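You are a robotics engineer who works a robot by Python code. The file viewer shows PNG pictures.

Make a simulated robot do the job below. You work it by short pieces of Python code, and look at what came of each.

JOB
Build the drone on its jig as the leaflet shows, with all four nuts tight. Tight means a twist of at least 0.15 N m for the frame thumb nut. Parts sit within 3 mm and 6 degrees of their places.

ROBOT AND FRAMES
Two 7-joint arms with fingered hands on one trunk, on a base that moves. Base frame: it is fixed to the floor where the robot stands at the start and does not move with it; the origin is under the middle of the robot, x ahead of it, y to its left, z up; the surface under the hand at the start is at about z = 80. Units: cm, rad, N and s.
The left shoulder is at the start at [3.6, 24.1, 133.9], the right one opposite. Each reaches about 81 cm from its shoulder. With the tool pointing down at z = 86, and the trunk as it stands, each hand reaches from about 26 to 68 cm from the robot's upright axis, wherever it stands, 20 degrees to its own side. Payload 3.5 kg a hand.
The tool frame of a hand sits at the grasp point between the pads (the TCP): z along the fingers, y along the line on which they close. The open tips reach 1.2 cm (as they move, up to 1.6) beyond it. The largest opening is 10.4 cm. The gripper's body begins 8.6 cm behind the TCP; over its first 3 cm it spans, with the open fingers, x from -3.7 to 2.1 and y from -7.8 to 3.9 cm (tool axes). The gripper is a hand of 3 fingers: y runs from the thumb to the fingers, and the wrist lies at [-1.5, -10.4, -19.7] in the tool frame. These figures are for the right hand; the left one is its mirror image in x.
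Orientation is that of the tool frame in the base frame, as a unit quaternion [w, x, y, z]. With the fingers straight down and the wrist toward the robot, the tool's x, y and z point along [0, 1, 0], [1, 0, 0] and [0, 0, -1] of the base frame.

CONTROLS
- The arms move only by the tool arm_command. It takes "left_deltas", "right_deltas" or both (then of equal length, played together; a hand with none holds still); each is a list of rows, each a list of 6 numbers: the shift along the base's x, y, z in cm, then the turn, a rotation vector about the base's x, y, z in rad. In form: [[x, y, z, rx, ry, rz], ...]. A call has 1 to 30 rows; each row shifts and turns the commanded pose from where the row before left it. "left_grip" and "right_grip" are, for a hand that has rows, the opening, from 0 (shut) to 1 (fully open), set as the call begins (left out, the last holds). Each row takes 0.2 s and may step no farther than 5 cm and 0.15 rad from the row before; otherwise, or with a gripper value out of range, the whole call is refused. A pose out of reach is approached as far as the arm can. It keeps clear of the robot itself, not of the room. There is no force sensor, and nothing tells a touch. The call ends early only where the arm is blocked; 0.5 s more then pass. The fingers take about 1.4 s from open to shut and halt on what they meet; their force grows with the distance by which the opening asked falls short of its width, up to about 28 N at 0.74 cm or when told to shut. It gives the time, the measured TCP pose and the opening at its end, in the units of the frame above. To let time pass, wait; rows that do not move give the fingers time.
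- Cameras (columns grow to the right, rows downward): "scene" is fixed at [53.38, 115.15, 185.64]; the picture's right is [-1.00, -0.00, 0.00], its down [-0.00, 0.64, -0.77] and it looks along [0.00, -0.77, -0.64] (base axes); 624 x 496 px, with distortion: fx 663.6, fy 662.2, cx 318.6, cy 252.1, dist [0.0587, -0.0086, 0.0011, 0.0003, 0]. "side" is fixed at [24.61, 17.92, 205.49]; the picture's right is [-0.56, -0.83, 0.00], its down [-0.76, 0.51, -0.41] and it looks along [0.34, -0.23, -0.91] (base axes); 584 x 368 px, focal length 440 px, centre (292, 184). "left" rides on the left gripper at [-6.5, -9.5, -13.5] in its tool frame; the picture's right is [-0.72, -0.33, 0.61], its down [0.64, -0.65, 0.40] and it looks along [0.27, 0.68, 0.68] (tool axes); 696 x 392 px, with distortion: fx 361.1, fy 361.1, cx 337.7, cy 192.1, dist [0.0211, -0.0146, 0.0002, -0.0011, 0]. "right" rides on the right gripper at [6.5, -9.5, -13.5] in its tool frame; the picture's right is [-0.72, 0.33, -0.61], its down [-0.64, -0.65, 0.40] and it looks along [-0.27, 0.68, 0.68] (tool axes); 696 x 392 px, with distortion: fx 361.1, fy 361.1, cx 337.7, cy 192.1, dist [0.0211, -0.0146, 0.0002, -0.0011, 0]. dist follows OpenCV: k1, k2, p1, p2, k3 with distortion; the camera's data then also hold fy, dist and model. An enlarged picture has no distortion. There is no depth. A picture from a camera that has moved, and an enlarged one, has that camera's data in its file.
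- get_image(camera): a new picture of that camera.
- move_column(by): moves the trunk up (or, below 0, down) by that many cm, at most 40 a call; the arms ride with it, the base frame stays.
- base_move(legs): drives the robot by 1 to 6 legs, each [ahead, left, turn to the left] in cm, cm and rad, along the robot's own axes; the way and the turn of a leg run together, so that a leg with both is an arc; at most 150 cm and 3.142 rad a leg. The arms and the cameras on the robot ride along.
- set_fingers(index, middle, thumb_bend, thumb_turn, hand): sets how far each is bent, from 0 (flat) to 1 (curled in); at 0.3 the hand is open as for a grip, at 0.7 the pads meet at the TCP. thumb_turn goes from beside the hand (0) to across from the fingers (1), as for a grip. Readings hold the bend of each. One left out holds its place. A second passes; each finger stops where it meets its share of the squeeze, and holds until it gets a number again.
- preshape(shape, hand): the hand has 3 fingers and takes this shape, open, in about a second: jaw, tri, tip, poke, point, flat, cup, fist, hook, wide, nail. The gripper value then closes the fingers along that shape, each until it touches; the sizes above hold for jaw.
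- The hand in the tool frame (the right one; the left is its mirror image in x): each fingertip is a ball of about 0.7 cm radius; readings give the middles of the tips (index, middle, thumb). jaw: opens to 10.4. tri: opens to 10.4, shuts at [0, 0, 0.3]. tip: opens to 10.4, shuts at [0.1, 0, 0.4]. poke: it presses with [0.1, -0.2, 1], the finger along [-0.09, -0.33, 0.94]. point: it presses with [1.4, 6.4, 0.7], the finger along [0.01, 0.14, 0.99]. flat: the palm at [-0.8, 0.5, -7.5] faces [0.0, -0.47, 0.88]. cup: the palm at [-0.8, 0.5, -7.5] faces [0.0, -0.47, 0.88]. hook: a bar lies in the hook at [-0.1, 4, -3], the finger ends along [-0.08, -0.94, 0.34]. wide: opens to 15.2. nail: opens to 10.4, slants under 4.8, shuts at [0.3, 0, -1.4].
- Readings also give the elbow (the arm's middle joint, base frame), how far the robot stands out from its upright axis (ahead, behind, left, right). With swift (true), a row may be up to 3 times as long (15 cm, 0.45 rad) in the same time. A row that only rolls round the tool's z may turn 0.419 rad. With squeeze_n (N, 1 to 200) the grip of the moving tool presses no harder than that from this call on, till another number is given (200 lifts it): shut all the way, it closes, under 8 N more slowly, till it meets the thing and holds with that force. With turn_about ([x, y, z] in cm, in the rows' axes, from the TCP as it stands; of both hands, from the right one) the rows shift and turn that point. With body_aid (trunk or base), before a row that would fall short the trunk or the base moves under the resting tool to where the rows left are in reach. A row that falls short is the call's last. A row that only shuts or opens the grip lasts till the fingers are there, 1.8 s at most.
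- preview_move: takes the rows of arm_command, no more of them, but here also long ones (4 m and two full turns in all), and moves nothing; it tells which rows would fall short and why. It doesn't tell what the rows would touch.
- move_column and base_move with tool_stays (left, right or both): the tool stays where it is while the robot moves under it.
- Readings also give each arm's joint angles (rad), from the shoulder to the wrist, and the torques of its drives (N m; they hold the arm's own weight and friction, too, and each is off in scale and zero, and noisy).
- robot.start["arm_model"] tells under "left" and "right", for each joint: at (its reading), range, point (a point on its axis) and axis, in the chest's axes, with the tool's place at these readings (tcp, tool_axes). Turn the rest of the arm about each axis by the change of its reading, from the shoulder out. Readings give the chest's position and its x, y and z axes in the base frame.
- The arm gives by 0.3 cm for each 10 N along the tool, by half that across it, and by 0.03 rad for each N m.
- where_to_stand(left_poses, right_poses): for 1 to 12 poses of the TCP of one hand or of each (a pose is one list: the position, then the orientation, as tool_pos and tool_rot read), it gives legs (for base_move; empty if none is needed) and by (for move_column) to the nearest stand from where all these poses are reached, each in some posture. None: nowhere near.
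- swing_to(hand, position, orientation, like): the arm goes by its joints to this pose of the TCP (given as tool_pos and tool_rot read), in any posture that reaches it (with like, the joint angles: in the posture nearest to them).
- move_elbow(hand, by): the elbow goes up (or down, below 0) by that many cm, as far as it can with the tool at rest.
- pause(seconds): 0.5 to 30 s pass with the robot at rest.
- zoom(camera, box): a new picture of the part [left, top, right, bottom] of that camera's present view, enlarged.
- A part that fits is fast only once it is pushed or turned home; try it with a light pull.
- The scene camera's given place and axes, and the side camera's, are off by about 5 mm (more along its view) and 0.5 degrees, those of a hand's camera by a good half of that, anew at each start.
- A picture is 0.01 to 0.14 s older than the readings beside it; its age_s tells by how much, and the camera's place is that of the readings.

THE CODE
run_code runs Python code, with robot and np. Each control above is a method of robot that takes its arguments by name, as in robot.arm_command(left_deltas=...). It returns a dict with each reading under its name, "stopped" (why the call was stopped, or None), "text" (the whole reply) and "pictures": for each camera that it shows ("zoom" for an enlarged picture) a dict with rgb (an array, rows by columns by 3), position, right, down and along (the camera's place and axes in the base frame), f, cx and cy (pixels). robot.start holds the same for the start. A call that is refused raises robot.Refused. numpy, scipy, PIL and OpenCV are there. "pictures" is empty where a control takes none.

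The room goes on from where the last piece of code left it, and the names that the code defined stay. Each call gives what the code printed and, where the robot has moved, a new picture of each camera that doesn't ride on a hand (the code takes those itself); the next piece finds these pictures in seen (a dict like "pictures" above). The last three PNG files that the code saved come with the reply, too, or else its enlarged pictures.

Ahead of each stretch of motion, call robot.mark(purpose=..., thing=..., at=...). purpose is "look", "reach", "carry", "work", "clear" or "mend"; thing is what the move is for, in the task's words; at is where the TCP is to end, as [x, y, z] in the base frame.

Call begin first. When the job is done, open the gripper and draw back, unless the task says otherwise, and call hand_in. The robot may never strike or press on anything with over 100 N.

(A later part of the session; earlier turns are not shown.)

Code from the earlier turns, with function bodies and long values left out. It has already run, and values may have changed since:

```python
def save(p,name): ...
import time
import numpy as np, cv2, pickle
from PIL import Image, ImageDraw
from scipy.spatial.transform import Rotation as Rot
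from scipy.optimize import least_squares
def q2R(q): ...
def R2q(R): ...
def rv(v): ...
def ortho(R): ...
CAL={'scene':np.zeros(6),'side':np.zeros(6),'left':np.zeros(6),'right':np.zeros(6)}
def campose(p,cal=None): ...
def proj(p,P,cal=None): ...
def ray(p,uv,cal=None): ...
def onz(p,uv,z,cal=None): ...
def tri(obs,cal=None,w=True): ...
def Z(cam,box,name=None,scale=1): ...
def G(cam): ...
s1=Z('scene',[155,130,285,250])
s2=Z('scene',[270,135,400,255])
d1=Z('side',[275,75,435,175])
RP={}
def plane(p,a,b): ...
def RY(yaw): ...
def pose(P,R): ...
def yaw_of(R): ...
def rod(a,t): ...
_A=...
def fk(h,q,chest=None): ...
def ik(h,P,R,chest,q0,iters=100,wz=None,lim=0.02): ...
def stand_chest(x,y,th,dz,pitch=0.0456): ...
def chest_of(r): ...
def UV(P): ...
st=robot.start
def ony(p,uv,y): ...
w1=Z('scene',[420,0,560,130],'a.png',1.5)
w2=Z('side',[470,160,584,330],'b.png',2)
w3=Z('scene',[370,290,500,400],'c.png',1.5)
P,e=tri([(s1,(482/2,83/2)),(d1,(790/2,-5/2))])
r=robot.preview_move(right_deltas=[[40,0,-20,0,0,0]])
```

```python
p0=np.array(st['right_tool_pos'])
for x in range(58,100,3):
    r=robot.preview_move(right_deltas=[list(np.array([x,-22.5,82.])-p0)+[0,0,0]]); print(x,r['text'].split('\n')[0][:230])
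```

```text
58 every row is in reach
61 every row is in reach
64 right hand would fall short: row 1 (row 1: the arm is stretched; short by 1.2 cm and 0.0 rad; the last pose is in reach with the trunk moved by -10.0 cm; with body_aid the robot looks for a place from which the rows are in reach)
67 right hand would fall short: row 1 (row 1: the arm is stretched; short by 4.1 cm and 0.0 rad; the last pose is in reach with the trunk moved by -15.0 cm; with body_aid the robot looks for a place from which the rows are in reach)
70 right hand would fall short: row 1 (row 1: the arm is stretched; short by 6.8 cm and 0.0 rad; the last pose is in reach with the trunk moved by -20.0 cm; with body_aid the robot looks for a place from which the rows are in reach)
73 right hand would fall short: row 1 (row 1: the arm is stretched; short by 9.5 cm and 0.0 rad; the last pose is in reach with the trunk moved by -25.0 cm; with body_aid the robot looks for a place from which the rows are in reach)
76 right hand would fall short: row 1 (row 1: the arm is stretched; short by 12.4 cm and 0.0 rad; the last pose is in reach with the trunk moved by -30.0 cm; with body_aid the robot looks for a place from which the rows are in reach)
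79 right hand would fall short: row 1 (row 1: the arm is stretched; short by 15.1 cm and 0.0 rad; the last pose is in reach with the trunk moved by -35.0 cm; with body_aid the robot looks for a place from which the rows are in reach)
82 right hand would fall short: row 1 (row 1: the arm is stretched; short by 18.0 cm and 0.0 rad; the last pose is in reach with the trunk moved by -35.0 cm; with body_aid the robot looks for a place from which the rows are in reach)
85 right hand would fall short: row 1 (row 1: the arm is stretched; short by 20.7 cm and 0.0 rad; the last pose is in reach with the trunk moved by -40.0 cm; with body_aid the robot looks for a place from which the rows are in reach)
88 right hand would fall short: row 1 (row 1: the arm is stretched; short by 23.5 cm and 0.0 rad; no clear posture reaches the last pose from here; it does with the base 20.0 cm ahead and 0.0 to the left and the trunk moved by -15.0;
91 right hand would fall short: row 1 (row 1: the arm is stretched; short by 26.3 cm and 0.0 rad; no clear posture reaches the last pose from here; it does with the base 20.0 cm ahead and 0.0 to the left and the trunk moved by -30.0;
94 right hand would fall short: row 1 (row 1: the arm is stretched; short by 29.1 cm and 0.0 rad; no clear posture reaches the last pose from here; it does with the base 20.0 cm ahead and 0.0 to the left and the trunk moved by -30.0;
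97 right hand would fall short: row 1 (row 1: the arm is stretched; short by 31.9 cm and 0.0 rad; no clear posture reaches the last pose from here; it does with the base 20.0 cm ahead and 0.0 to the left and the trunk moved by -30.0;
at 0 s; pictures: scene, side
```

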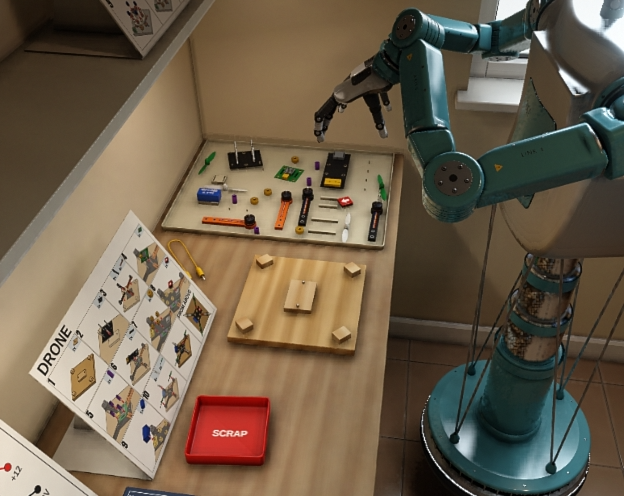

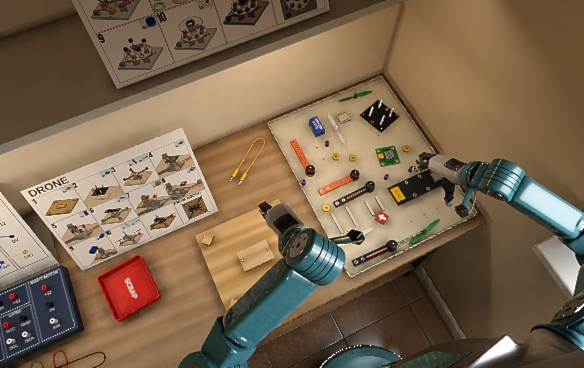

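```python
lib3=r'''
def _zero(h):
    p,R,pts,axs=fk(h,np.zeros(7)); s=1 if h=='left' else -1
    S=np.array([2,24.05*s,0.]); W=S+[0,0,-58.0]
    return S,R,R.T@(W-p)
ZER={h:_zero(h) for h in ('left','right')}
def Ry_(t): return rod(np.array([0,1,0.]),t)
def aik(h,P,R,chest,n=72):
    """all postures (rows of 7) and elbows (base frame)"""
    S,TR0,wt=ZER[h]; CR,cp=chest; rg=_A[h][5]; s=1 if h=='left' else -1
    W=CR.T@(np.asarray(P)+R@wt-cp); Rh=CR.T@R@TR0.T
    a=np.array([2.87,0,-30.16]); b=np.array([-2.87,0,-27.84]); d=np.linalg.norm(W-S)
    la,lb=np.linalg.norm(a),np.linalg.norm(b)
    c=(d*d-la*la-lb*lb)/(2*la*lb)
    if abs(c)>1: return np.zeros((0,7)),np.zeros((0,3)),d
    q4=np.arccos(c)+np.arctan2(2.87,30.16)+np.arctan2(2.87,27.84)
    w0=a+Ry_(-q4)@b; u0=w0/d; u=(W-S)/d
    ax=np.cross(u0,u); Ra=rv(ax/(np.linalg.norm(ax)+1e-12)*np.arccos(np.clip(u0@u,-1,1)))
    Rs=Rot.from_rotvec(np.outer(np.linspace(-np.pi,np.pi,n,endpoint=False),u))*Rot.from_matrix(Ra)
    e=Rs.as_euler('YXZ'); Rw=(Rs*Rot.from_matrix(Ry_(-q4))).inv()*Rot.from_matrix(Rh); g=Rw.as_euler('ZYZ')
    E=Rs.apply(a)+S; out=[];el=[]
    wrap=lambda x:(x+np.pi)%(2*np.pi)-np.pi
    for e_ in (e,np.c_[wrap(e[:,0]+np.pi),wrap(np.pi-e[:,1]),wrap(e[:,2]+np.pi)]):
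        for g_ in (g,np.c_[wrap(g[:,0]+np.pi),-g[:,1],wrap(g[:,2]+np.pi)]):
            q=np.c_[-e_[:,0],s*e_[:,1],s*e_[:,2],np.full(n,q4),s*g_[:,0],-g_[:,1],s*g_[:,2]]
            ok=((q>rg[:,0])&(q<rg[:,1])).all(1); out.append(q[ok]); el.append(E[ok])
    return np.vstack(out),np.vstack(el)@CR.T+cp,d
def chest_clear(X,chest):
    Y=(X-chest[1])@chest[0]; hw=np.interp(Y[...,2],[-45,-30,0,10],[10,13,16,16])
    dx=np.abs(Y[...,0]-1.5)-(12.5-5); dy=np.abs(Y[...,1])-(hw-5); dz=np.maximum(-42-Y[...,2],Y[...,2]-8)
    return np.sqrt(np.maximum(dx,0)**2+np.maximum(dy,0)**2+np.maximum(dz,0)**2)-5
def room_clear(X):
    uv=UV(X); z=X[...,2]; u,v=uv[...,0],uv[...,1]
    wall=v+52
    sill=np.sqrt(np.maximum(u-23.2,0)**2+np.maximum(v+45.7,0)**2+np.maximum(np.abs(z-100)-1.7,0)**2)
    tab=np.sqrt(np.maximum(35.4-u,0)**2+np.maximum(z-86,0)**2)
    return np.minimum(np.minimum(wall,sill),tab)
def score(h,P,R,chest):
    q,E,d=aik(h,P,R,chest); rg=_A[h][5]
    if len(q)==0: return None,d
    W=np.asarray(P)+R@ZER[h][2]
    t=np.linspace(0,1,6)[:,None,None]; F=E[None]*(1-t)+W*t
    cc=chest_clear(F,chest).min(0)-4.5; rc=room_clear(F).min(0)-5.5
    jm=np.minimum(q-rg[:,0],rg[:,1]-q)[:,[0,1,2,4,5,6]].min(1)
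    return (q,E,cc,rc,jm),d
def best(h,P,R,chest):
    r,d=score(h,P,R,chest)
    if r is None: return -9,d,None
    q,E,cc,rc,jm=r; s=np.minimum(np.minimum(cc,rc),jm*20); s=np.minimum(s,(57.6-d)*3+3); i=np.argmax(s); return s[i],d,(q[i],E[i],cc[i],rc[i],jm[i])
'''
open('lib3.py','w').write(lib3); exec(lib3)
for h in ('right','left'):
    q,E,d=aik(h,st[h+'_tool_pos'],q2R(st[h+'_tool_rot']),chest_of(st),360); i=np.argmin(np.linalg.norm(q-st[h+'_joint angles'],axis=1)); print(q[i],st[h+'_joint angles'],E[i],st[h+'_elbow'])
T={'bp':(75.5,-51.4,84),'g1':(86.2,-49.4,82),'bat':(83.2,-31,83),'w1':(79.6,-36.5,82),'o1':(78,-21.4,82),'sp1':(76.4,-30.5,82),'esc':(62.3,-44.3,82),'n3':(60.8,-50.5,82),'sp4':(54.4,-46,82),'k1':(57.5,-26,82),'tp':(49,-45,82),'fc':(47,-29.3,82),'w2':(46.5,-19,82),'k2':(39.6,-20,82),'g2':(36.5,-36.8,82),
'J':(57.7,7.7,88),'J++':(67.9,15.7,86),'J+-':(65.7,-2.5,86),'J--':(47.5,-0.3,86),'J-+':(49.7,17.9,86)}
def table(stand,h='right',keys=None):
    ch=stand_chest(*stand); print(stand,h,'  yaw ok ranges')
    for k,P in T.items():
        if keys and k not in keys: continue
        ys=np.arange(-180,180,10); s=[best(h,np.array(P),RY(y),ch)[0] for y in ys]
        print('%5s'%k,''.join(('|' if y%90==0 else '')+('#' if x>4 else '+' if x>2 else '-' if x>0 else '.') for y,x in zip(ys,s)))
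table((15,-7,10,-20)); table((7,-7,10,-15)); table((10,-7,15,-15))
```

```text
[ 0.093  0.976 -0.019  2.174  0.76  -1.358  0.511] [0.098, 0.977, -0.026, 2.173, 0.761, -1.356, 0.515] [  7.384 -48.973 117.07 ] [7.43, -48.86, 117.41]
[ 1.296  0.228 -0.957  1.896  0.682 -2.005  1.148] [1.29, 0.223, -0.949, 1.892, 0.674, -2.011, 1.14] [ 32.617  28.611 126.025] [32.53, 28.14, 125.82]
(15, -7, 10, -20) right   yaw ok ranges
   bp |.......##|#########|+-.......|.........
   g1 |.........|....-+##+|-........|.........
  bat |.........|..#######|######...|.........
   w1 |.........|#########|#######..|.........
   o1 |.........|-########|#########|-........
  sp1 |.......+#|#########|#########|+........
  esc |########+|++###++##|###++----|--++#####
   n3 |#########|########+|+-.......|.....-+##
  sp4 |####+####|##+#++###|#++-.....|...-+####
   k1 |#########|########+|++#######|#++######
   tp |#########|#+#+...##|##+-.....|..--+####
   fc |#########|###......|.....++++|##+###+++
   w2 |#########|####+--..|.......++|++++#####
   k2 |#########|+-.......|.........|..+++####
   g2 |+###+....|.........|.......##|######++#
    J |.........|...--++##|#########|#######+.
  J++ |.........|.........|.-+#####+|.........
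  J+- |........-|++#######|#########|######...
  J-- |#######++|++++###++|+++######|#########
  J-+ |.........|.........|.-++#####|####+-...
(7, -7, 10, -15) right   yaw ok ranges
   bp |.........|...+#####|+........|.........
   g1 |.........|.........|.........|.........
  bat |.........|.........|.........|.........
   w1 |.........|......+##|+-.......|.........
   o1 |.........|......+##|###+.....|.........
  sp1 |.........|...-#####|####+....|.........
  esc |....+####|#########|###++----|-........
   n3 |....#####|########+|+-.......|.........
  sp4 |#######++|++++++###|#++-.....|...-+####
   k1 |#########|#########|#########|#########
   tp |####+++++|+++######|##+-.....|..--+####
   fc |#########|#########|#######++|++++++###
   w2 |#########|#########|######+++|#########
   k2 |#########|####++--+|+########|#++######
   g2 |----+++++|+++......|..#######|######+++
    J |.........|.....-+##|#########|###......
  J++ |.........|.........|.........|.........
  J+- |.........|....#####|#########|#........
  J-- |###++++++|+++######|#########|#########
  J-+ |.........|.........|.-++#####|##+......
(10, -7, 15, -15) right   yaw ok ranges
   bp |.........|+########|+-.......|.........
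   g1 |.........|.........|.........|.........
  bat |.........|....-####|###-.....|.........
   w1 |.........|..+######|####+....|.........
   o1 |.........|...######|#######..|.........
  sp1 |.........|.########|#######-.|.........
  esc |+########|#++#+####|###++----|--+++---+
   n3 |+########|########+|+-.......|.........
  sp4 |#######++|+++######|#++-.....|...-+####
   k1 |#########|#########|++++++###|#########
   tp |#####++++|++#######|##+-.....|..--+####
   fc |#########|#########|#########|###++++##
   w2 |#########|#########|######+++|+########
   k2 |#########|##+--....|.......##|#++++####
   g2 |++++--+++|.........|...######|#########
    J |.........|...-+####|#########|#####+...
  J++ |.........|.........|.-+###-..|.........
  J+- |.........|.+#######|#########|####.....
  J-- |#########|#########|#########|#########
  J-+ |.........|........-|++#######|####+....
at 0 s; pictures: none, as the robot has not moved
```

```python
lib4=r'''
SIZE={'scene':(624,496),'side':(584,368),'left':(696,392),'right':(696,392)}
FULL={}
def refresh(cams=('scene','side','left','right')):
    for c in cams: FULL[c]=G(c)
def ZP(cam,P,mag=6,name=None,scale=1,shift=(0,0)):
    W,H=SIZE[cam]; uv=proj(FULL[cam],P)+shift; w,h=W/mag,H/mag
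    l=np.clip(uv[0]-w/2,0,W-w); t=np.clip(uv[1]-h/2,0,H-h)
    return Z(cam,[l,t,l+w,t+h],name,scale)
def inview(p,P,m=0):
    R,c=campose(p); P=np.asarray(P,float)
    X=(P-c)@R
    if X[2]<=0 or np.hypot(X[0],X[1])/X[2]>1.3: return False
    uv=proj(p,P); H,W=p['rgb'].shape[:2]; return m<uv[0]<W-m and m<uv[1]<H-m
def samp(p,Ps,img=None):
    uv=proj(p,Ps).astype(np.float32)-0.5
    return cv2.remap(p['rgb'] if img is None else img,uv[...,0],uv[...,1],cv2.INTER_CUBIC,borderMode=cv2.BORDER_CONSTANT)
def rect(p,C,half,n=300,yaw=0,grid=0,gamma=1):
    """top view at height C[2]: up = +x, right = -y"""
    s=(np.arange(n)+.5)/n*2*half-half; a=np.radians(yaw); ex=np.array([np.cos(a),np.sin(a),0]); ey=np.array([-np.sin(a),np.cos(a),0])
    im=samp(p,np.asarray(C,float)-s[:,None,None]*ex-s[None,:,None]*ey)
    if gamma!=1: im=(255*(im/255.)**gamma).astype(np.uint8)
    if grid:
        o=im.copy()
        for g in np.arange(-np.floor(half/grid),np.floor(half/grid)+1)*grid:
            k=int(round((g+half)/2/half*n-.5)); col=(255,0,0) if g==0 else (0,255,255)
            cv2.line(o,(k,0),(k,n),col,1); cv2.line(o,(0,k),(n,k),col,1)
        im=cv2.addWeighted(o,.35,im,.65,0)
    return im
def sheet(ims,name,cols=4,labels=None):
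    h=max(i.shape[0] for i in ims); w=max(i.shape[1] for i in ims); rows=(len(ims)+cols-1)//cols
    S=np.zeros((rows*h,cols*w,3),np.uint8)
    for k,i in enumerate(ims):
        r,c=divmod(k,cols); S[r*h:r*h+i.shape[0],c*w:c*w+i.shape[1]]=i
        if labels: cv2.putText(S,str(labels[k]),(c*w+2,r*h+11),cv2.FONT_HERSHEY_SIMPLEX,.4,(255,255,0),1,cv2.LINE_AA)
    Image.fromarray(S).save(name)
def fitcirc(p,C,r0,search=0.5,Rn=None,dr=0.25,sign=0,arc=None,fixr=False):
    """circle of radius about r0 in the plane through C; gives centre (3d, in that plane), radius, rms, inlier share"""
    C=np.array(C,float); Rn=np.eye(3) if Rn is None else Rn; ex,ey=Rn[:,0],Rn[:,1]
    img=np.sqrt(p['rgb'].astype(np.float32)/255.)
    N=72; th=np.arange(N)*2*np.pi/N
    if arc is not None: th=np.radians(np.linspace(arc[0],arc[1],N))
    D=np.cos(th)[:,None]*ex+np.sin(th)[:,None]*ey
    res=r0/25.
    if search>0:
        half=search+r0*1.4; n=int(2*half/res)|1; s=(np.arange(n)-n//2)*res
        im=cv2.GaussianBlur(samp(p,C+s[None,:,None]*ex+s[:,None,None]*ey,img),(0,0),1.5)
        gx=cv2.Sobel(im,-1,1,0); gy=cv2.Sobel(im,-1,0,1); m=int(search/res); bs=-1
        for rr in ((1.0,) if fixr else (0.92,1.0,1.08)):
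            acc=0
            for t in th:
                ox,oy=int(round(25*rr*np.cos(t))),int(round(25*rr*np.sin(t))); sl=(slice(n//2-m+oy,n//2+m+1+oy),slice(n//2-m+ox,n//2+m+1+ox))
                g=gx[sl]*np.cos(t)+gy[sl]*np.sin(t); tg=-gx[sl]*np.sin(t)+gy[sl]*np.cos(t)
                g=np.linalg.norm(g,axis=-1) if sign==0 else np.maximum(sign*g.sum(-1),0)/1.7
                acc=acc+np.sqrt(np.maximum(g-np.linalg.norm(tg,axis=-1),0))
            if acc.max()>bs: bs=acc.max(); iy,ix=np.unravel_index(np.argmax(acc),acc.shape); rb=r0*rr
        C=C+(ix-m)*res*ex+(iy-m)*res*ey
    else: rb=r0
    for it in range(3):
        w=dr*r0*(1 if it==0 else .6); rs=np.linspace(rb-w*1.5,rb+w*1.5,61)
        pr=cv2.GaussianBlur(samp(p,C+rs[None,:,None]*D[:,None,:],img),(0,0),sigmaX=2.5,sigmaY=0.6)
        g=np.gradient(pr,axis=1); g=np.linalg.norm(g,axis=-1) if sign==0 else np.maximum(sign*g.sum(-1),0)
        g=g*np.exp(-((rs-rb)/w)**2/2/1.5)
        k=np.clip(g[:,8:-8].argmax(1)+8,1,59); i=np.arange(N); a,b,c=g[i,k-1],g[i,k],g[i,k+1]
        re=rs[k]+np.clip((a-c)/(2*(a-2*b+c)-1e-9),-1,1)*(rs[1]-rs[0]); X=re[:,None]*np.c_[np.cos(th),np.sin(th)]
        wt=np.minimum(1,b/(np.median(b)+1e-9))
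        f=least_squares(lambda x:(np.linalg.norm(X-x[:2],axis=1)-(r0 if fixr else x[2]))*wt,[0,0,rb],loss='cauchy',f_scale=max(0.008,r0*0.02))
        C=C+f.x[0]*ex+f.x[1]*ey; rb=r0 if fixr else f.x[2]
    e=np.abs(f.fun); ok=e<max(0.025,0.05*r0)
    return C,rb,float(np.sqrt(np.mean(e[ok]**2))) if ok.any() else 9,float(ok.mean())
'''
open('lib4.py','w').write(lib4); exec(lib4)
refresh()
t=time.time()
ims=[];lab=[]
for k,P,m in [('o2',(63.8,-20.5,81.5),6),('sp3',(56.6,-38.8,82),6),('fc',(46.8,-29.3,82),6),('w2',(46.8,-19,82),4)]:
    ims.append(ZP('right',P,m)['rgb']); lab.append(k)
print(time.time()-t)
sheet(ims,'a.png',2,lab)
ims=[];lab=[]
for k,c,P,m in [('jig','left',(57.7,7.7,83),6),('tp','right',(49.5,-39.5,82.5),4),('bat','right',(83,-31,82.5),6),('esc','right',(62.3,-44.3,81.3),6)]:
    ims.append(ZP(c,P,m)['rgb']); lab.append(k)
sheet(ims,'b.png',2,lab)
```

```text
2.892434597015381
at 0 s; pictures: a.png, b.png
```

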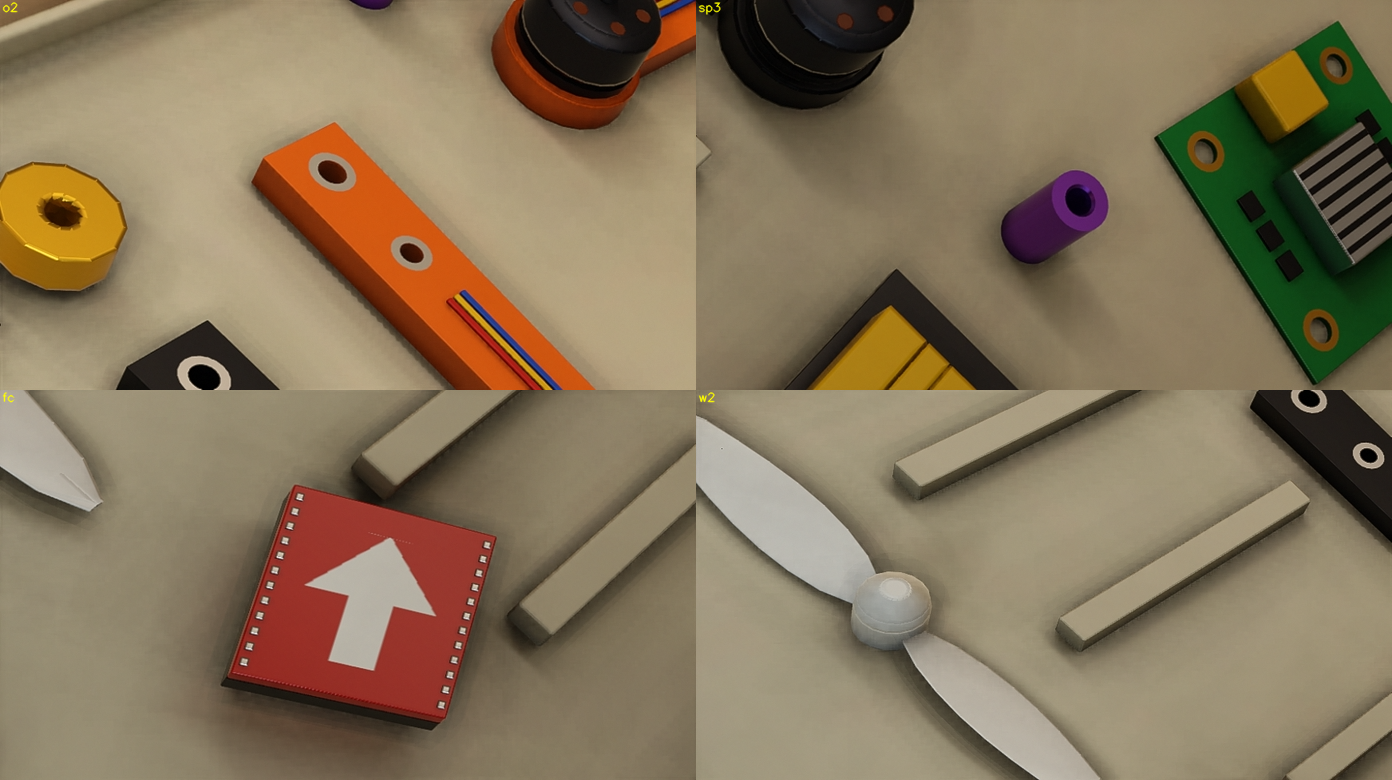

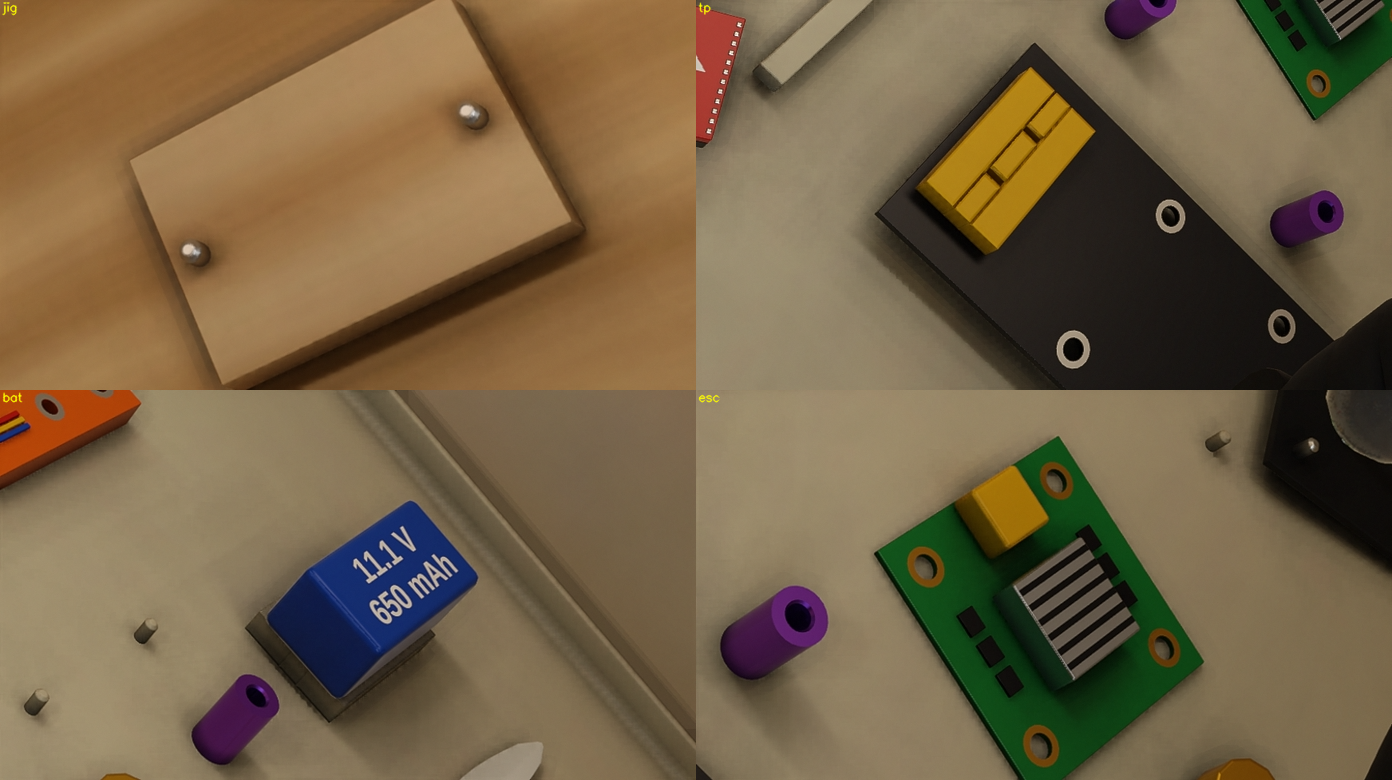

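```python
lib5=r'''
def meta(p): return {k:v for k,v in p.items() if k!='rgb'}
class Snap:
    """pictures of one resting state"""
    def __init__(s,sid,cams=('scene','side','left','right')):
        s.id=sid; s.pics={c:[] for c in SIZE}; refresh(cams); s.full=dict(FULL)
    def pic(s,cam,P,rad=1.0,mag=6):
        P=np.asarray(P,float)
        for p in s.pics[cam]:
            m=rad*p['f']/np.linalg.norm(P-p['position'])
            if abs(p['mag']-mag)<.1 and inview(p,P,min(m,150)): return p
        p=ZP(cam,P,mag); p['mag']=mag; p['sid']=s.id; s.pics[cam].append(p); return p
def show_fit(p,C,r,n=150,half=None,Rn=None):
    half=half or r*2; im=rect(p,C,half,n,gamma=.7)
    for t in np.arange(0,360,20): cv2.circle(im,(int(round(n/2-.5+r/half*n/2*np.cos(np.radians(t)))),int(round(n/2-.5+r/half*n/2*np.sin(np.radians(t))))),1,(0,255,255),-1)
    return im
def bundle(OBS,PT,extra=None,free_pose=(),sig_pose=(0.03,0.001),verbose=True):
    cams=['scene','side','left','right']; names=sorted({o[1] for o in OBS}); ix={n:i for i,n in enumerate(names)}
    keys=sorted({(o[0]['cam'],o[0]['sid']) for o in OBS if o[0]['cam'] in ('left','right')}) if free_pose else []
    groups={}
    for o in OBS: groups.setdefault(id(o[0]),[o[0],[],[],[]]); g=groups[id(o[0])]; g[1].append(ix[o[1]]); g[2].append(o[2]); g[3].append(o[3] if len(o)>3 else 0.015)
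    def unpack(x):
        cal={c:x[6*i:6*i+6] for i,c in enumerate(cams)}; dp={k:x[24+6*i:30+6*i] for i,k in enumerate(keys)}
        return cal,dp,x[24+6*len(keys):].reshape(-1,3)
    def res(x,split=False):
        cal,dp,X=unpack(x); r=[]
        for p,ii,uv,sg in groups.values():
            k=(p['cam'],p['sid']); c2=cal if k not in dp else {p['cam']:cal[p['cam']]+dp[k]}
            d=np.linalg.norm(X[ii]-p['position'],axis=1)
            e=(proj(p,X[ii],c2)-np.array(uv))*(d/p['f'])[:,None]
            r.append(e if split else (e/np.array(sg)[:,None]).ravel())
        if split: return r
        for c in cams: r.append(cal[c]/np.array([.4,.4,.7,.006,.006,.006])/(1 if c in('scene','side') else .55)*.5)
        for k in keys: r.append(dp[k]/np.repeat(sig_pose,3)*.5)
        if extra: r.append(np.asarray(extra(cal,{n:X[i] for n,i in ix.items()})).ravel())
        return np.concatenate(r)
    x0=np.r_[np.concatenate([CAL[c] for c in cams]),np.zeros(6*len(keys)),np.array([PT[n] for n in names]).ravel()]
    xs=np.r_[np.tile([1,1,1,.01,.01,.01],4+len(keys)),np.ones(3*len(names))]
    f=least_squares(res,x0,loss='soft_l1',f_scale=2.0,x_scale=xs,max_nfev=60)
    cal,dp,X=unpack(f.x); rr=res(f.x,True); st={}
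    for (p,ii,uv,sg),e in zip(groups.values(),rr):
        for i,ee,s_ in zip(ii,e,sg):
            st.setdefault((p['cam'],p['sid']),[]).append(np.linalg.norm(ee))
            if verbose and np.linalg.norm(ee)>4*s_: print('  off',p['cam'],p['sid'],names[i],ee)
    if verbose: print({k:(len(v),round(float(np.median(v)),3)) for k,v in st.items()})
    return cal,dp,{n:X[i] for n,i in ix.items()}
'''
open('lib5.py','w').write(lib5); exec(lib5)
RAD={}
for a in ('o1','o2','k1','k2'): RAD[a+'_h1']=0.5; RAD[a+'_h2']=0.45
for i in '1234': RAD['e'+i]=0.53; RAD['tp'+i]=0.5; RAD['n'+i]=0.95
RAD['bp_h1']=RAD['bp_h2']=0.53
for i in '123': RAD['sp'+i]=0.6
PT={k:v.copy() for k,v in RP.items()}
sn0=Snap(0)
def measure(sn,names,cams,search=0.5,Rn=None,out='a.png',cols=10,n=120):
    obs=[];ims=[];lab=[]
    for c in cams:
        for k in names:
            if not inview(sn.full[c],PT[k],8): continue
            p=sn.pic(c,PT[k],RAD[k]+search+.2)
            C,r,rms,ok=fitcirc(p,PT[k],RAD[k],search,Rn)
            obs.append((p,k,proj(p,C),r,rms,ok)); ims.append(show_fit(p,C,r,n)); lab.append('%d %s %s %.2f'%(len(obs)-1,c[:2],k,r))
    if out and ims: sheet(ims,out,cols,lab)
    return obs
ob0=measure(sn0,list(RAD),['scene','side','left','right'],0.8,cols=12,n=116)
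print(len(ob0))
```

```text
84
at 0 s; pictures: a.png
```

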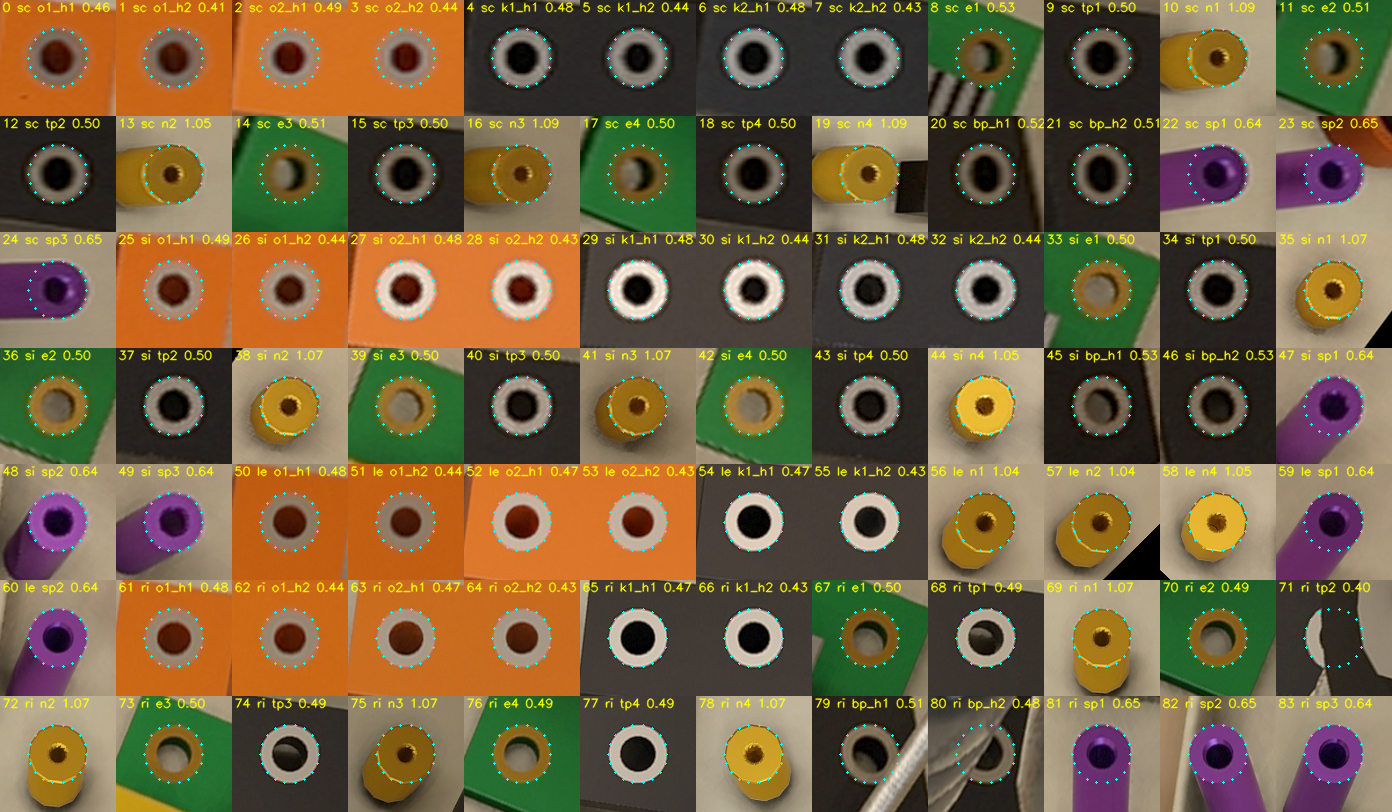

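```python
OBS=[(meta(o[0]),o[1],o[2]) for i,o in enumerate(ob0) if i not in (71,80)]
def share(OBS):
    # one meta dict per picture
    d={}; out=[]
    for o in OBS:
        k=(o[0]['cam'],o[0]['sid'],o[0]['cx'],o[0]['cy'],o[0]['f']); out.append((d.setdefault(k,o[0]),)+tuple(o[1:]))
    return out
LEVEL=[[a+b for a in('o1','o2','k1','k2') for b in('_h1','_h2')],['e1','e2','e3','e4'],['n1','n2','n3','n4'],['sp1','sp2','sp3','sp4'],['tp1','tp2','tp3','tp4'],['jc1','jc2','jc3','jc4'],['jb1','jb2','jb3','jb4'],['jp1','jp2']]
def extra(cal,X):
    r=[]
    for g in LEVEL:
        z=np.array([X[k][2] for k in g if k in X]); r+=list((z-z.mean())/0.02) if len(z) else []
    return r
cal,dp,X=bundle(share(OBS),PT,extra); CAL.update(cal); PT.update(X)
for c in cal: print(c,cal[c])
for k in X: print(k,X[k])
# jig views
J0=np.array([57.7,7.7,83.2])
ims=[rect(sn0.pic(c,J0,6),J0,6,460,grid=1) for c in ('scene','side','left')]
sheet(ims,'a.png',3)
```

```text
{('scene', 0): (25, 0.005), ('side', 0): (25, 0.003), ('left', 0): (11, 0.005), ('right', 0): (21, 0.004)}
scene [ 0.046 -0.068  0.036 -0.002 -0.001  0.004]
side [ 0.141 -0.225 -0.065 -0.003  0.     0.005]
left [-0.053 -0.085 -0.292 -0.003 -0.001  0.005]
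right [-0.21  -0.002  0.165 -0.    -0.003 -0.002]
bp_h1 [ 76.237 -55.631  80.538]
bp_h2 [ 74.871 -48.17   81.108]
e1 [ 63.628 -47.858  80.35 ]
e2 [ 59.179 -46.05   80.345]
e3 [ 65.447 -43.404  80.341]
e4 [ 60.995 -41.594  80.339]
k1_h1 [ 58.147 -21.285  81.033]
k1_h2 [ 57.898 -23.48   81.034]
k2_h1 [ 40.462 -14.962  81.044]
k2_h2 [ 40.086 -17.14   81.043]
n1 [ 71.146 -30.408  81.527]
n2 [ 67.793 -34.522  81.534]
n3 [ 60.786 -50.967  81.527]
n4 [ 58.689 -17.604  81.527]
o1_h1 [ 83.096 -22.406  81.047]
o1_h2 [ 80.916 -22.089  81.04 ]
o2_h1 [ 64.05  -19.735  81.037]
o2_h2 [ 63.765 -21.926  81.037]
sp1 [ 76.51  -30.832  82.331]
sp2 [ 69.526 -16.775  82.322]
sp3 [ 56.572 -39.162  82.329]
tp1 [ 50.968 -47.975  81.256]
tp2 [ 46.22  -47.284  81.259]
tp3 [ 51.664 -43.22   81.254]
tp4 [ 46.912 -42.527  81.257]
at 0 s; pictures: a.png
```

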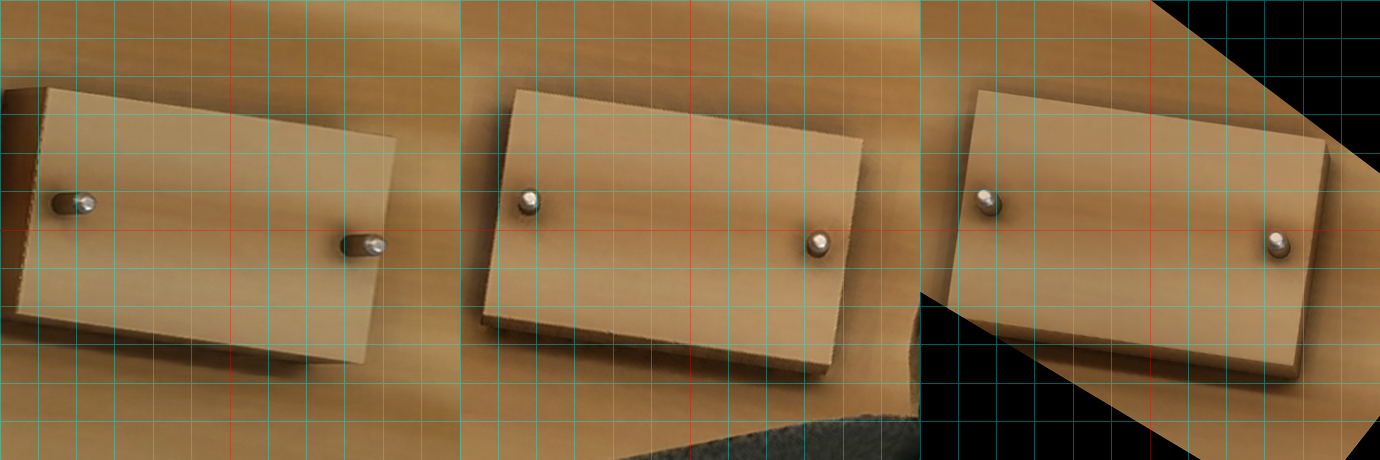

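```python
lib6=r'''
def unit(v): v=np.asarray(v,float); return v/np.linalg.norm(v,axis=-1,keepdims=True)
def basis(a):
    a=unit(a); x=unit(np.cross([0.3,1,0.1],a)); return x,np.cross(a,x)
def prim_pts(pr,c):
    """points and tangents of one primitive as seen from c"""
    k=pr[0]
    if k=='seg':
        A,B=np.asarray(pr[1],float),np.asarray(pr[2],float); n=pr[3] if len(pr)>3 else 16
        t=((np.arange(n)+.7)/(n+.4))[:,None]; return A+(B-A)*t,np.tile(unit(B-A),(n,1))
    if k in('circ','near','far'):
        C,a,r=np.asarray(pr[1],float),unit(pr[2]),pr[3]; n=pr[4] if len(pr)>4 else 24
        x=c-C; x=unit(x-a*(x@a)); y=np.cross(a,x)
        th=np.arange(n)*2*np.pi/n if k=='circ' else np.linspace(-1.35,1.35,n)+(0 if k=='near' else np.pi)
        return C+r*(np.cos(th)[:,None]*x+np.sin(th)[:,None]*y),-np.sin(th)[:,None]*x+np.cos(th)[:,None]*y
    if k=='cyl':
        A,B,r=np.asarray(pr[1],float),np.asarray(pr[2],float),pr[3]; n=pr[4] if len(pr)>4 else 10
        a=unit(B-A); s=unit(np.cross(a,c-A)); t=((np.arange(n)+.5)/n)[:,None]; L=A+(B-A)*t
        return np.vstack([L+s*r,L-s*r]),np.tile(a,(2*n,1))
    if k=='dome':
        C,a,r=np.asarray(pr[1],float),unit(pr[2]),pr[3]; n=pr[4] if len(pr)>4 else 12; span=pr[5] if len(pr)>5 else 1.5
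        v=unit(c-C); x=unit(a-v*(a@v)); y=np.cross(v,x); th=np.linspace(-span,span,n)
        return C+r*(np.cos(th)[:,None]*x+np.sin(th)[:,None]*y),-np.sin(th)[:,None]*x+np.cos(th)[:,None]*y
def model_pts(prs,c):
    o=[prim_pts(p,c) for p in prs]; return np.vstack([a for a,b in o]),np.vstack([b for a,b in o])
def _img(p):
    if '_f' not in p: p['_f']=cv2.GaussianBlur(np.sqrt(p['rgb'].astype(np.float32)/255.),(0,0),0.8)
    return p['_f']
def find_edges(p,X,T,w,minc=0.008,mask=None):
    uv=proj(p,X); t=unit(proj(p,X+T*0.01)-uv); nn=np.c_[-t[:,1],t[:,0]]
    sc=p['f']/np.linalg.norm(X-p['position'],axis=1); H,W=p['rgb'].shape[:2]
    wp=np.maximum(w*sc,2.0); s=np.linspace(-1,1,41)[None]*(wp[:,None]+1)
    pr=0
    for dt in (-1.5,0,1.5):
        q=(uv[:,None]+s[...,None]*nn[:,None]+dt*t[:,None]-.5).astype(np.float32)
        a=cv2.remap(_img(p),q[...,0]+nn[:,None,0].astype(np.float32)*.7,q[...,1]+nn[:,None,1].astype(np.float32)*.7,cv2.INTER_CUBIC)
        b=cv2.remap(_img(p),q[...,0]-nn[:,None,0].astype(np.float32)*.7,q[...,1]-nn[:,None,1].astype(np.float32)*.7,cv2.INTER_CUBIC)
        pr=pr+(a-b)/3/1.4
    g=np.linalg.norm(pr,axis=-1); pk=np.zeros_like(g,bool); pk[:,1:-1]=(g[:,1:-1]>=g[:,:-2])&(g[:,1:-1]>g[:,2:])
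    sco=np.where(pk,np.sqrt(g)*np.exp(-(s/wp[:,None])**2*.8),0); k=np.clip(sco.argmax(1),1,39); i=np.arange(len(X))
    a,b,c=g[i,k-1],g[i,k],g[i,k+1]; off=s[i,k]+np.clip((a-c)/(2*(a-2*b+c)-1e-9),-1,1)*(s[:,1]-s[:,0])
    ok=(sco.max(1)>0)&(b>minc)&(uv[:,0]>3)&(uv[:,0]<W-3)&(uv[:,1]>3)&(uv[:,1]<H-3)
    return uv+off[:,None]*nn,nn,ok,sc
def efit(model,x0,pics,ws=(0.25,0.12,0.06,0.04),prior=None,vis=None,minc=0.008,verbose=True):
    """model(x,p)-> primitives. prior: sigmas about x0 (0 = fixed)"""
    x0=np.array(x0,float); x=x0.copy(); sg=np.full(len(x),1.0) if prior is None else np.array(prior,float); fr=sg>0
    for w in ws:
        D=[]
        for p in pics:
            c=campose(p)[1]; X,T=model_pts(model(x,p),c); e,nn,ok,sc=find_edges(p,X,T,w,minc)
            if vis is not None: ok&=vis(X,p,x)
            D.append((p,c,e,nn,ok,sc))
        def res(y):
            xx=x.copy(); xx[fr]=y; r=[]
            for p,c,e,nn,ok,sc in D:
                X,T=model_pts(model(xx,p),c); r.append((((proj(p,X)-e)*nn).sum(1)/sc/np.hypot(0.35/sc,max(0.008,w/8)))[ok])
            r.append(np.sign(y-x0[fr])*np.sqrt(np.expm1(np.minimum(((y-x0[fr])/sg[fr])**2,40))))
            return np.concatenate(r)
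        f=least_squares(res,x[fr],loss='cauchy',f_scale=1.0,x_scale=sg[fr],max_nfev=30,diff_step=None); x[fr]=f.x
    try: sd=np.zeros(len(x)); sd[fr]=np.sqrt(np.diag(np.linalg.inv(f.jac.T@f.jac)))*2
    except Exception: pass
    k=0; info=[]
    for p,c,e,nn,ok,sc in D:
        r=f.fun[k:k+ok.sum()]; k+=ok.sum(); info.append('%s %d/%d'%(p['cam'],(np.abs(r)<1.5).sum(),len(ok)))
    if verbose: print('fit',x,'sd',sd,info)
    return x
def overlay(p,prs,n=None,pad=15,gamma=.7,col=(0,255,255),crop=True,maxs=3):
    c=campose(p)[1]; X,T=model_pts(prs,c); uv=proj(p,X); im=(255*(p['rgb']/255.)**gamma).astype(np.uint8); H,W=im.shape[:2]
    l,t,r,b=0,0,W,H
    if crop:
        l,t=np.clip(uv.min(0)-pad,0,[W-20,H-20]).astype(int); r,b=np.clip(uv.max(0)+pad,[l+20,t+20],[W,H]).astype(int)
    im=im[t:b,l:r]; s=1 if n is None else min(n[0]/(r-l),n[1]/(b-t),maxs)
    im=cv2.resize(im,None,fx=s,fy=s,interpolation=cv2.INTER_CUBIC if s>1 else cv2.INTER_AREA)
    for u in (uv-[l,t])*s-.5:
        if np.isfinite(u).all() and np.abs(u).max()<5000: cv2.circle(im,(int(round(u[0]*8)),int(round(u[1]*8))),7,col,-1,cv2.LINE_AA,3)
    return im
def RZ(deg): return rv([0,0,np.radians(deg)])
def PR(x):
    """x,y,z, tilt about x, tilt about y, yaw (degrees)"""
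    return np.array(x[:3],float),rv(np.radians([x[3],x[4],0]))@RZ(x[5])
def toX(P,R):
    z=R[:,2]; a=np.cross([0,0,1.],z); n=np.linalg.norm(a); v=a/n*np.arctan2(n,z[2]) if n>1e-9 else np.zeros(3)
    M=rv(-v)@R; return np.r_[P,np.degrees(v[:2]),np.degrees(np.arctan2(M[1,0],M[0,0]))]
def xf(prs,P,R):
    o=[]
    for p in prs:
        if p[0] in('seg','cyl'): o.append((p[0],R@np.asarray(p[1],float)+P,R@np.asarray(p[2],float)+P)+tuple(p[3:]))
        else: o.append((p[0],R@np.asarray(p[1],float)+P,R@np.asarray(p[2],float))+tuple(p[3:]))
    return o
EZ=np.array([0,0,1.])
def rectp(hx,hy,z=0,cx=0,cy=0,n=16):
    c=[np.array([cx+a*hx,cy+b*hy,z]) for a,b in((1,1),(-1,1),(-1,-1),(1,-1))]; return [('seg',c[i],c[(i+1)%4],n) for i in range(4)]
'''
open('lib6.py','w').write(lib6); exec(lib6)
def meta(p): return {k:v for k,v in p.items() if k not in('rgb','_f')}
def m_jig(x,p=None):
    P,R=PR(x); o=rectp(x[6],x[7])
    for s in (1,-1): o+=[('cyl',(0,s*x[8],0.05),(0,s*x[8],x[10]),x[9],5),('near',(0,s*x[8],0),EZ,x[9],8),('dome',(0,s*x[8],x[10]),EZ,x[9],8)]
    return xf(o,P,R)
pics=[sn0.pic(c,J0,6) for c in ('scene','side','left')]
xj=efit(m_jig,[57.9,8.05,82.95,0,0,-8.3,3,4.6,3.8,.27,.45],pics,prior=[1,1,1,0,0,3,.3,.3,.1,.1,.3])
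sheet([overlay(p,m_jig(xj),(460,400)) for p in pics],'a.png',3)
def m_bp(x,p=None):
    P,R=PR(x); o=rectp(x[6],x[6])
    for s in (1,-1): o+=[('circ',(0,s*3.8,0.01),EZ,.52)]
    for a in (1,-1):
        for b in (1,-1):
            o+=[('cyl',(a*2.4,b*2.4,0.2),(a*2.4,b*2.4,x[8]-.2),x[7],12),('dome',(a*2.4,b*2.4,x[8]-x[7]),EZ,x[7],8),
                ('cyl',(a*3.956,b*3.956,0.05),(a*3.956,b*3.956,x[10]-x[9]),x[9],4),('dome',(a*3.956,b*3.956,x[10]-x[9]),EZ,x[9],8)]
    return xf(o,P,R)
B0=(PT['bp_h1']+PT['bp_h2'])/2
pics=[sn0.pic(c,B0+[0,0,2],7) for c in ('scene','side')]
xb=efit(m_bp,list(B0)+[4.3,0.8,10.3,4.75,.2,4.9,.16,.6],pics,prior=[.2,.2,.2,2,2,1,.2,.05,.4,.05,.3])
sheet([overlay(p,m_bp(xb),(690,600)) for p in pics],'b.png',2)
```

```text
fit [57.837  8.109 82.999  0.     0.    -8.206  2.993  4.599  3.817  0.285  0.403] sd [0.004 0.004 0.007 0.    0.    0.057 0.004 0.004 0.007 0.005 0.026] ['scene 104/116', 'side 94/116', 'left 80/116']
fit [ 75.559 -51.905  80.789   4.119   0.765  10.435   4.798   0.239   4.827   0.19    0.743] sd [0.005 0.01  0.011 0.086 0.089 0.06  0.007 0.004 0.016 0.009 0.017] ['scene 244/304', 'side 256/304']
at 0 s; pictures: a.png, b.png
```

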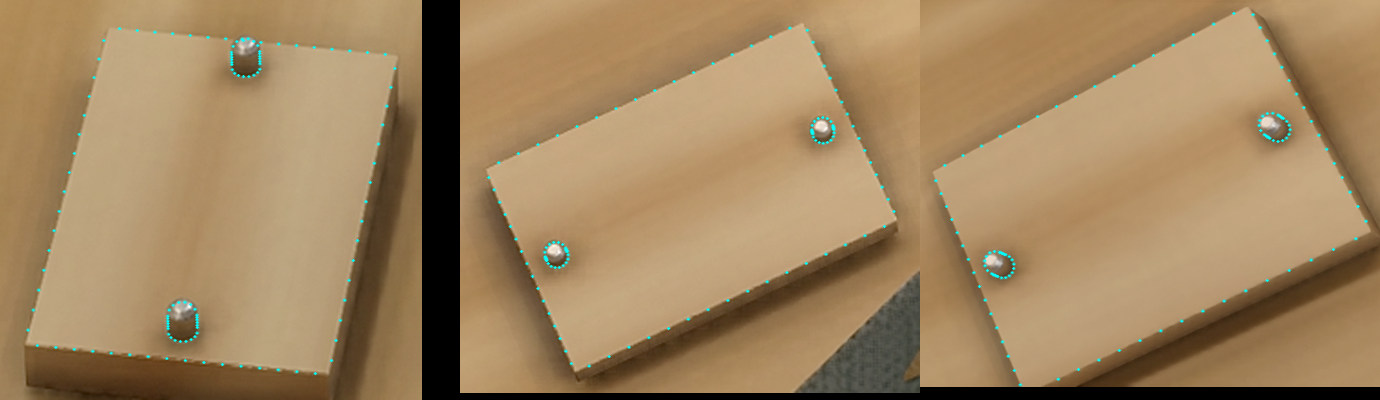

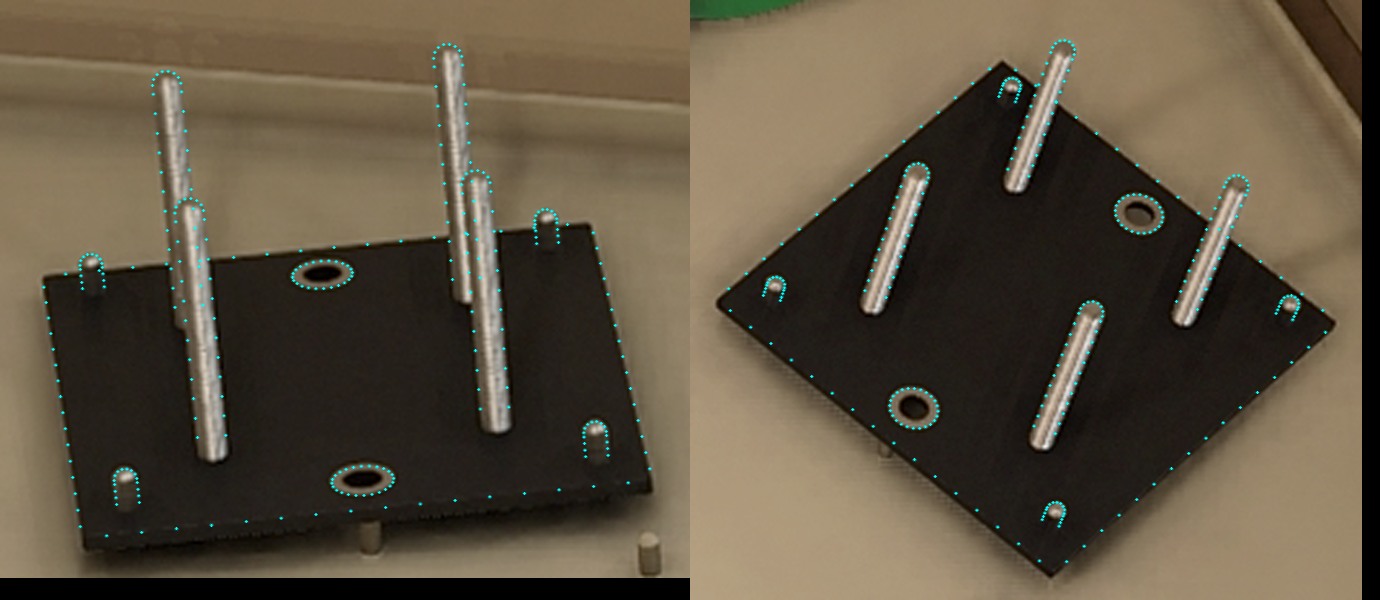

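```python
for k,r in [('o2_h1',.27),('o2_h2',.22),('k1_h1',.27),('k1_h2',.22),('e4',.29),('tp4',.28),('tp3',.28),('sp3',.33),('n2',.3),('bp_h1',.3)]:
    p=sn0.pic('right',PT[k],1); print(k,fitcirc(p,PT[k],r,0)[1:])
def tips_world(r,h):
    return np.array(r[h+'_tool_pos'])+np.array(r[h+'_fingertips'])@q2R(r[h+'_tool_rot']).T
ims=[];lab=[]
for h in ('right','left'):
    tw=tips_world(st,h)
    for c in (h,'scene','side'):
        for i in (0,2) if c!=h else (0,1,2):
            if not inview(sn0.full[c],tw[i],-10): continue
            p=sn0.pic(c,tw[i],1.5); ims.append(overlay(p,[('dome',tw[i],[0,0,-1],.7,24,3.0)],(200,200),pad=25)); lab.append('%s %s %d'%(h,c,i))
sheet(ims,'a.png',7,lab)
```

```text
o2_h1 (np.float64(0.277235181968348), 0.0028615828071797034, 1.0)
o2_h2 (np.float64(0.23271547195806067), 0.002803906198607357, 1.0)
k1_h1 (np.float64(0.27375036405940006), 0.0029266434879980366, 1.0)
k1_h2 (np.float64(0.22733858400344215), 0.003105386158070391, 1.0)
e4 (np.float64(0.3047985131779731), 0.003190364067120398, 1.0)
tp4 (np.float64(0.29558908044020615), 0.0016118658068590413, 1.0)
tp3 (np.float64(0.295873131901821), 0.002823849156715348, 1.0)
sp3 (np.float64(0.34460516867317487), 0.0021666449323311694, 1.0)
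n2 (np.float64(0.3184099287185638), 0.01212010521940387, 0.8055555555555556)
bp_h1 (np.float64(0.31706614439891356), 0.00808916164654853, 0.8888888888888888)
at 0 s; pictures: a.png
```

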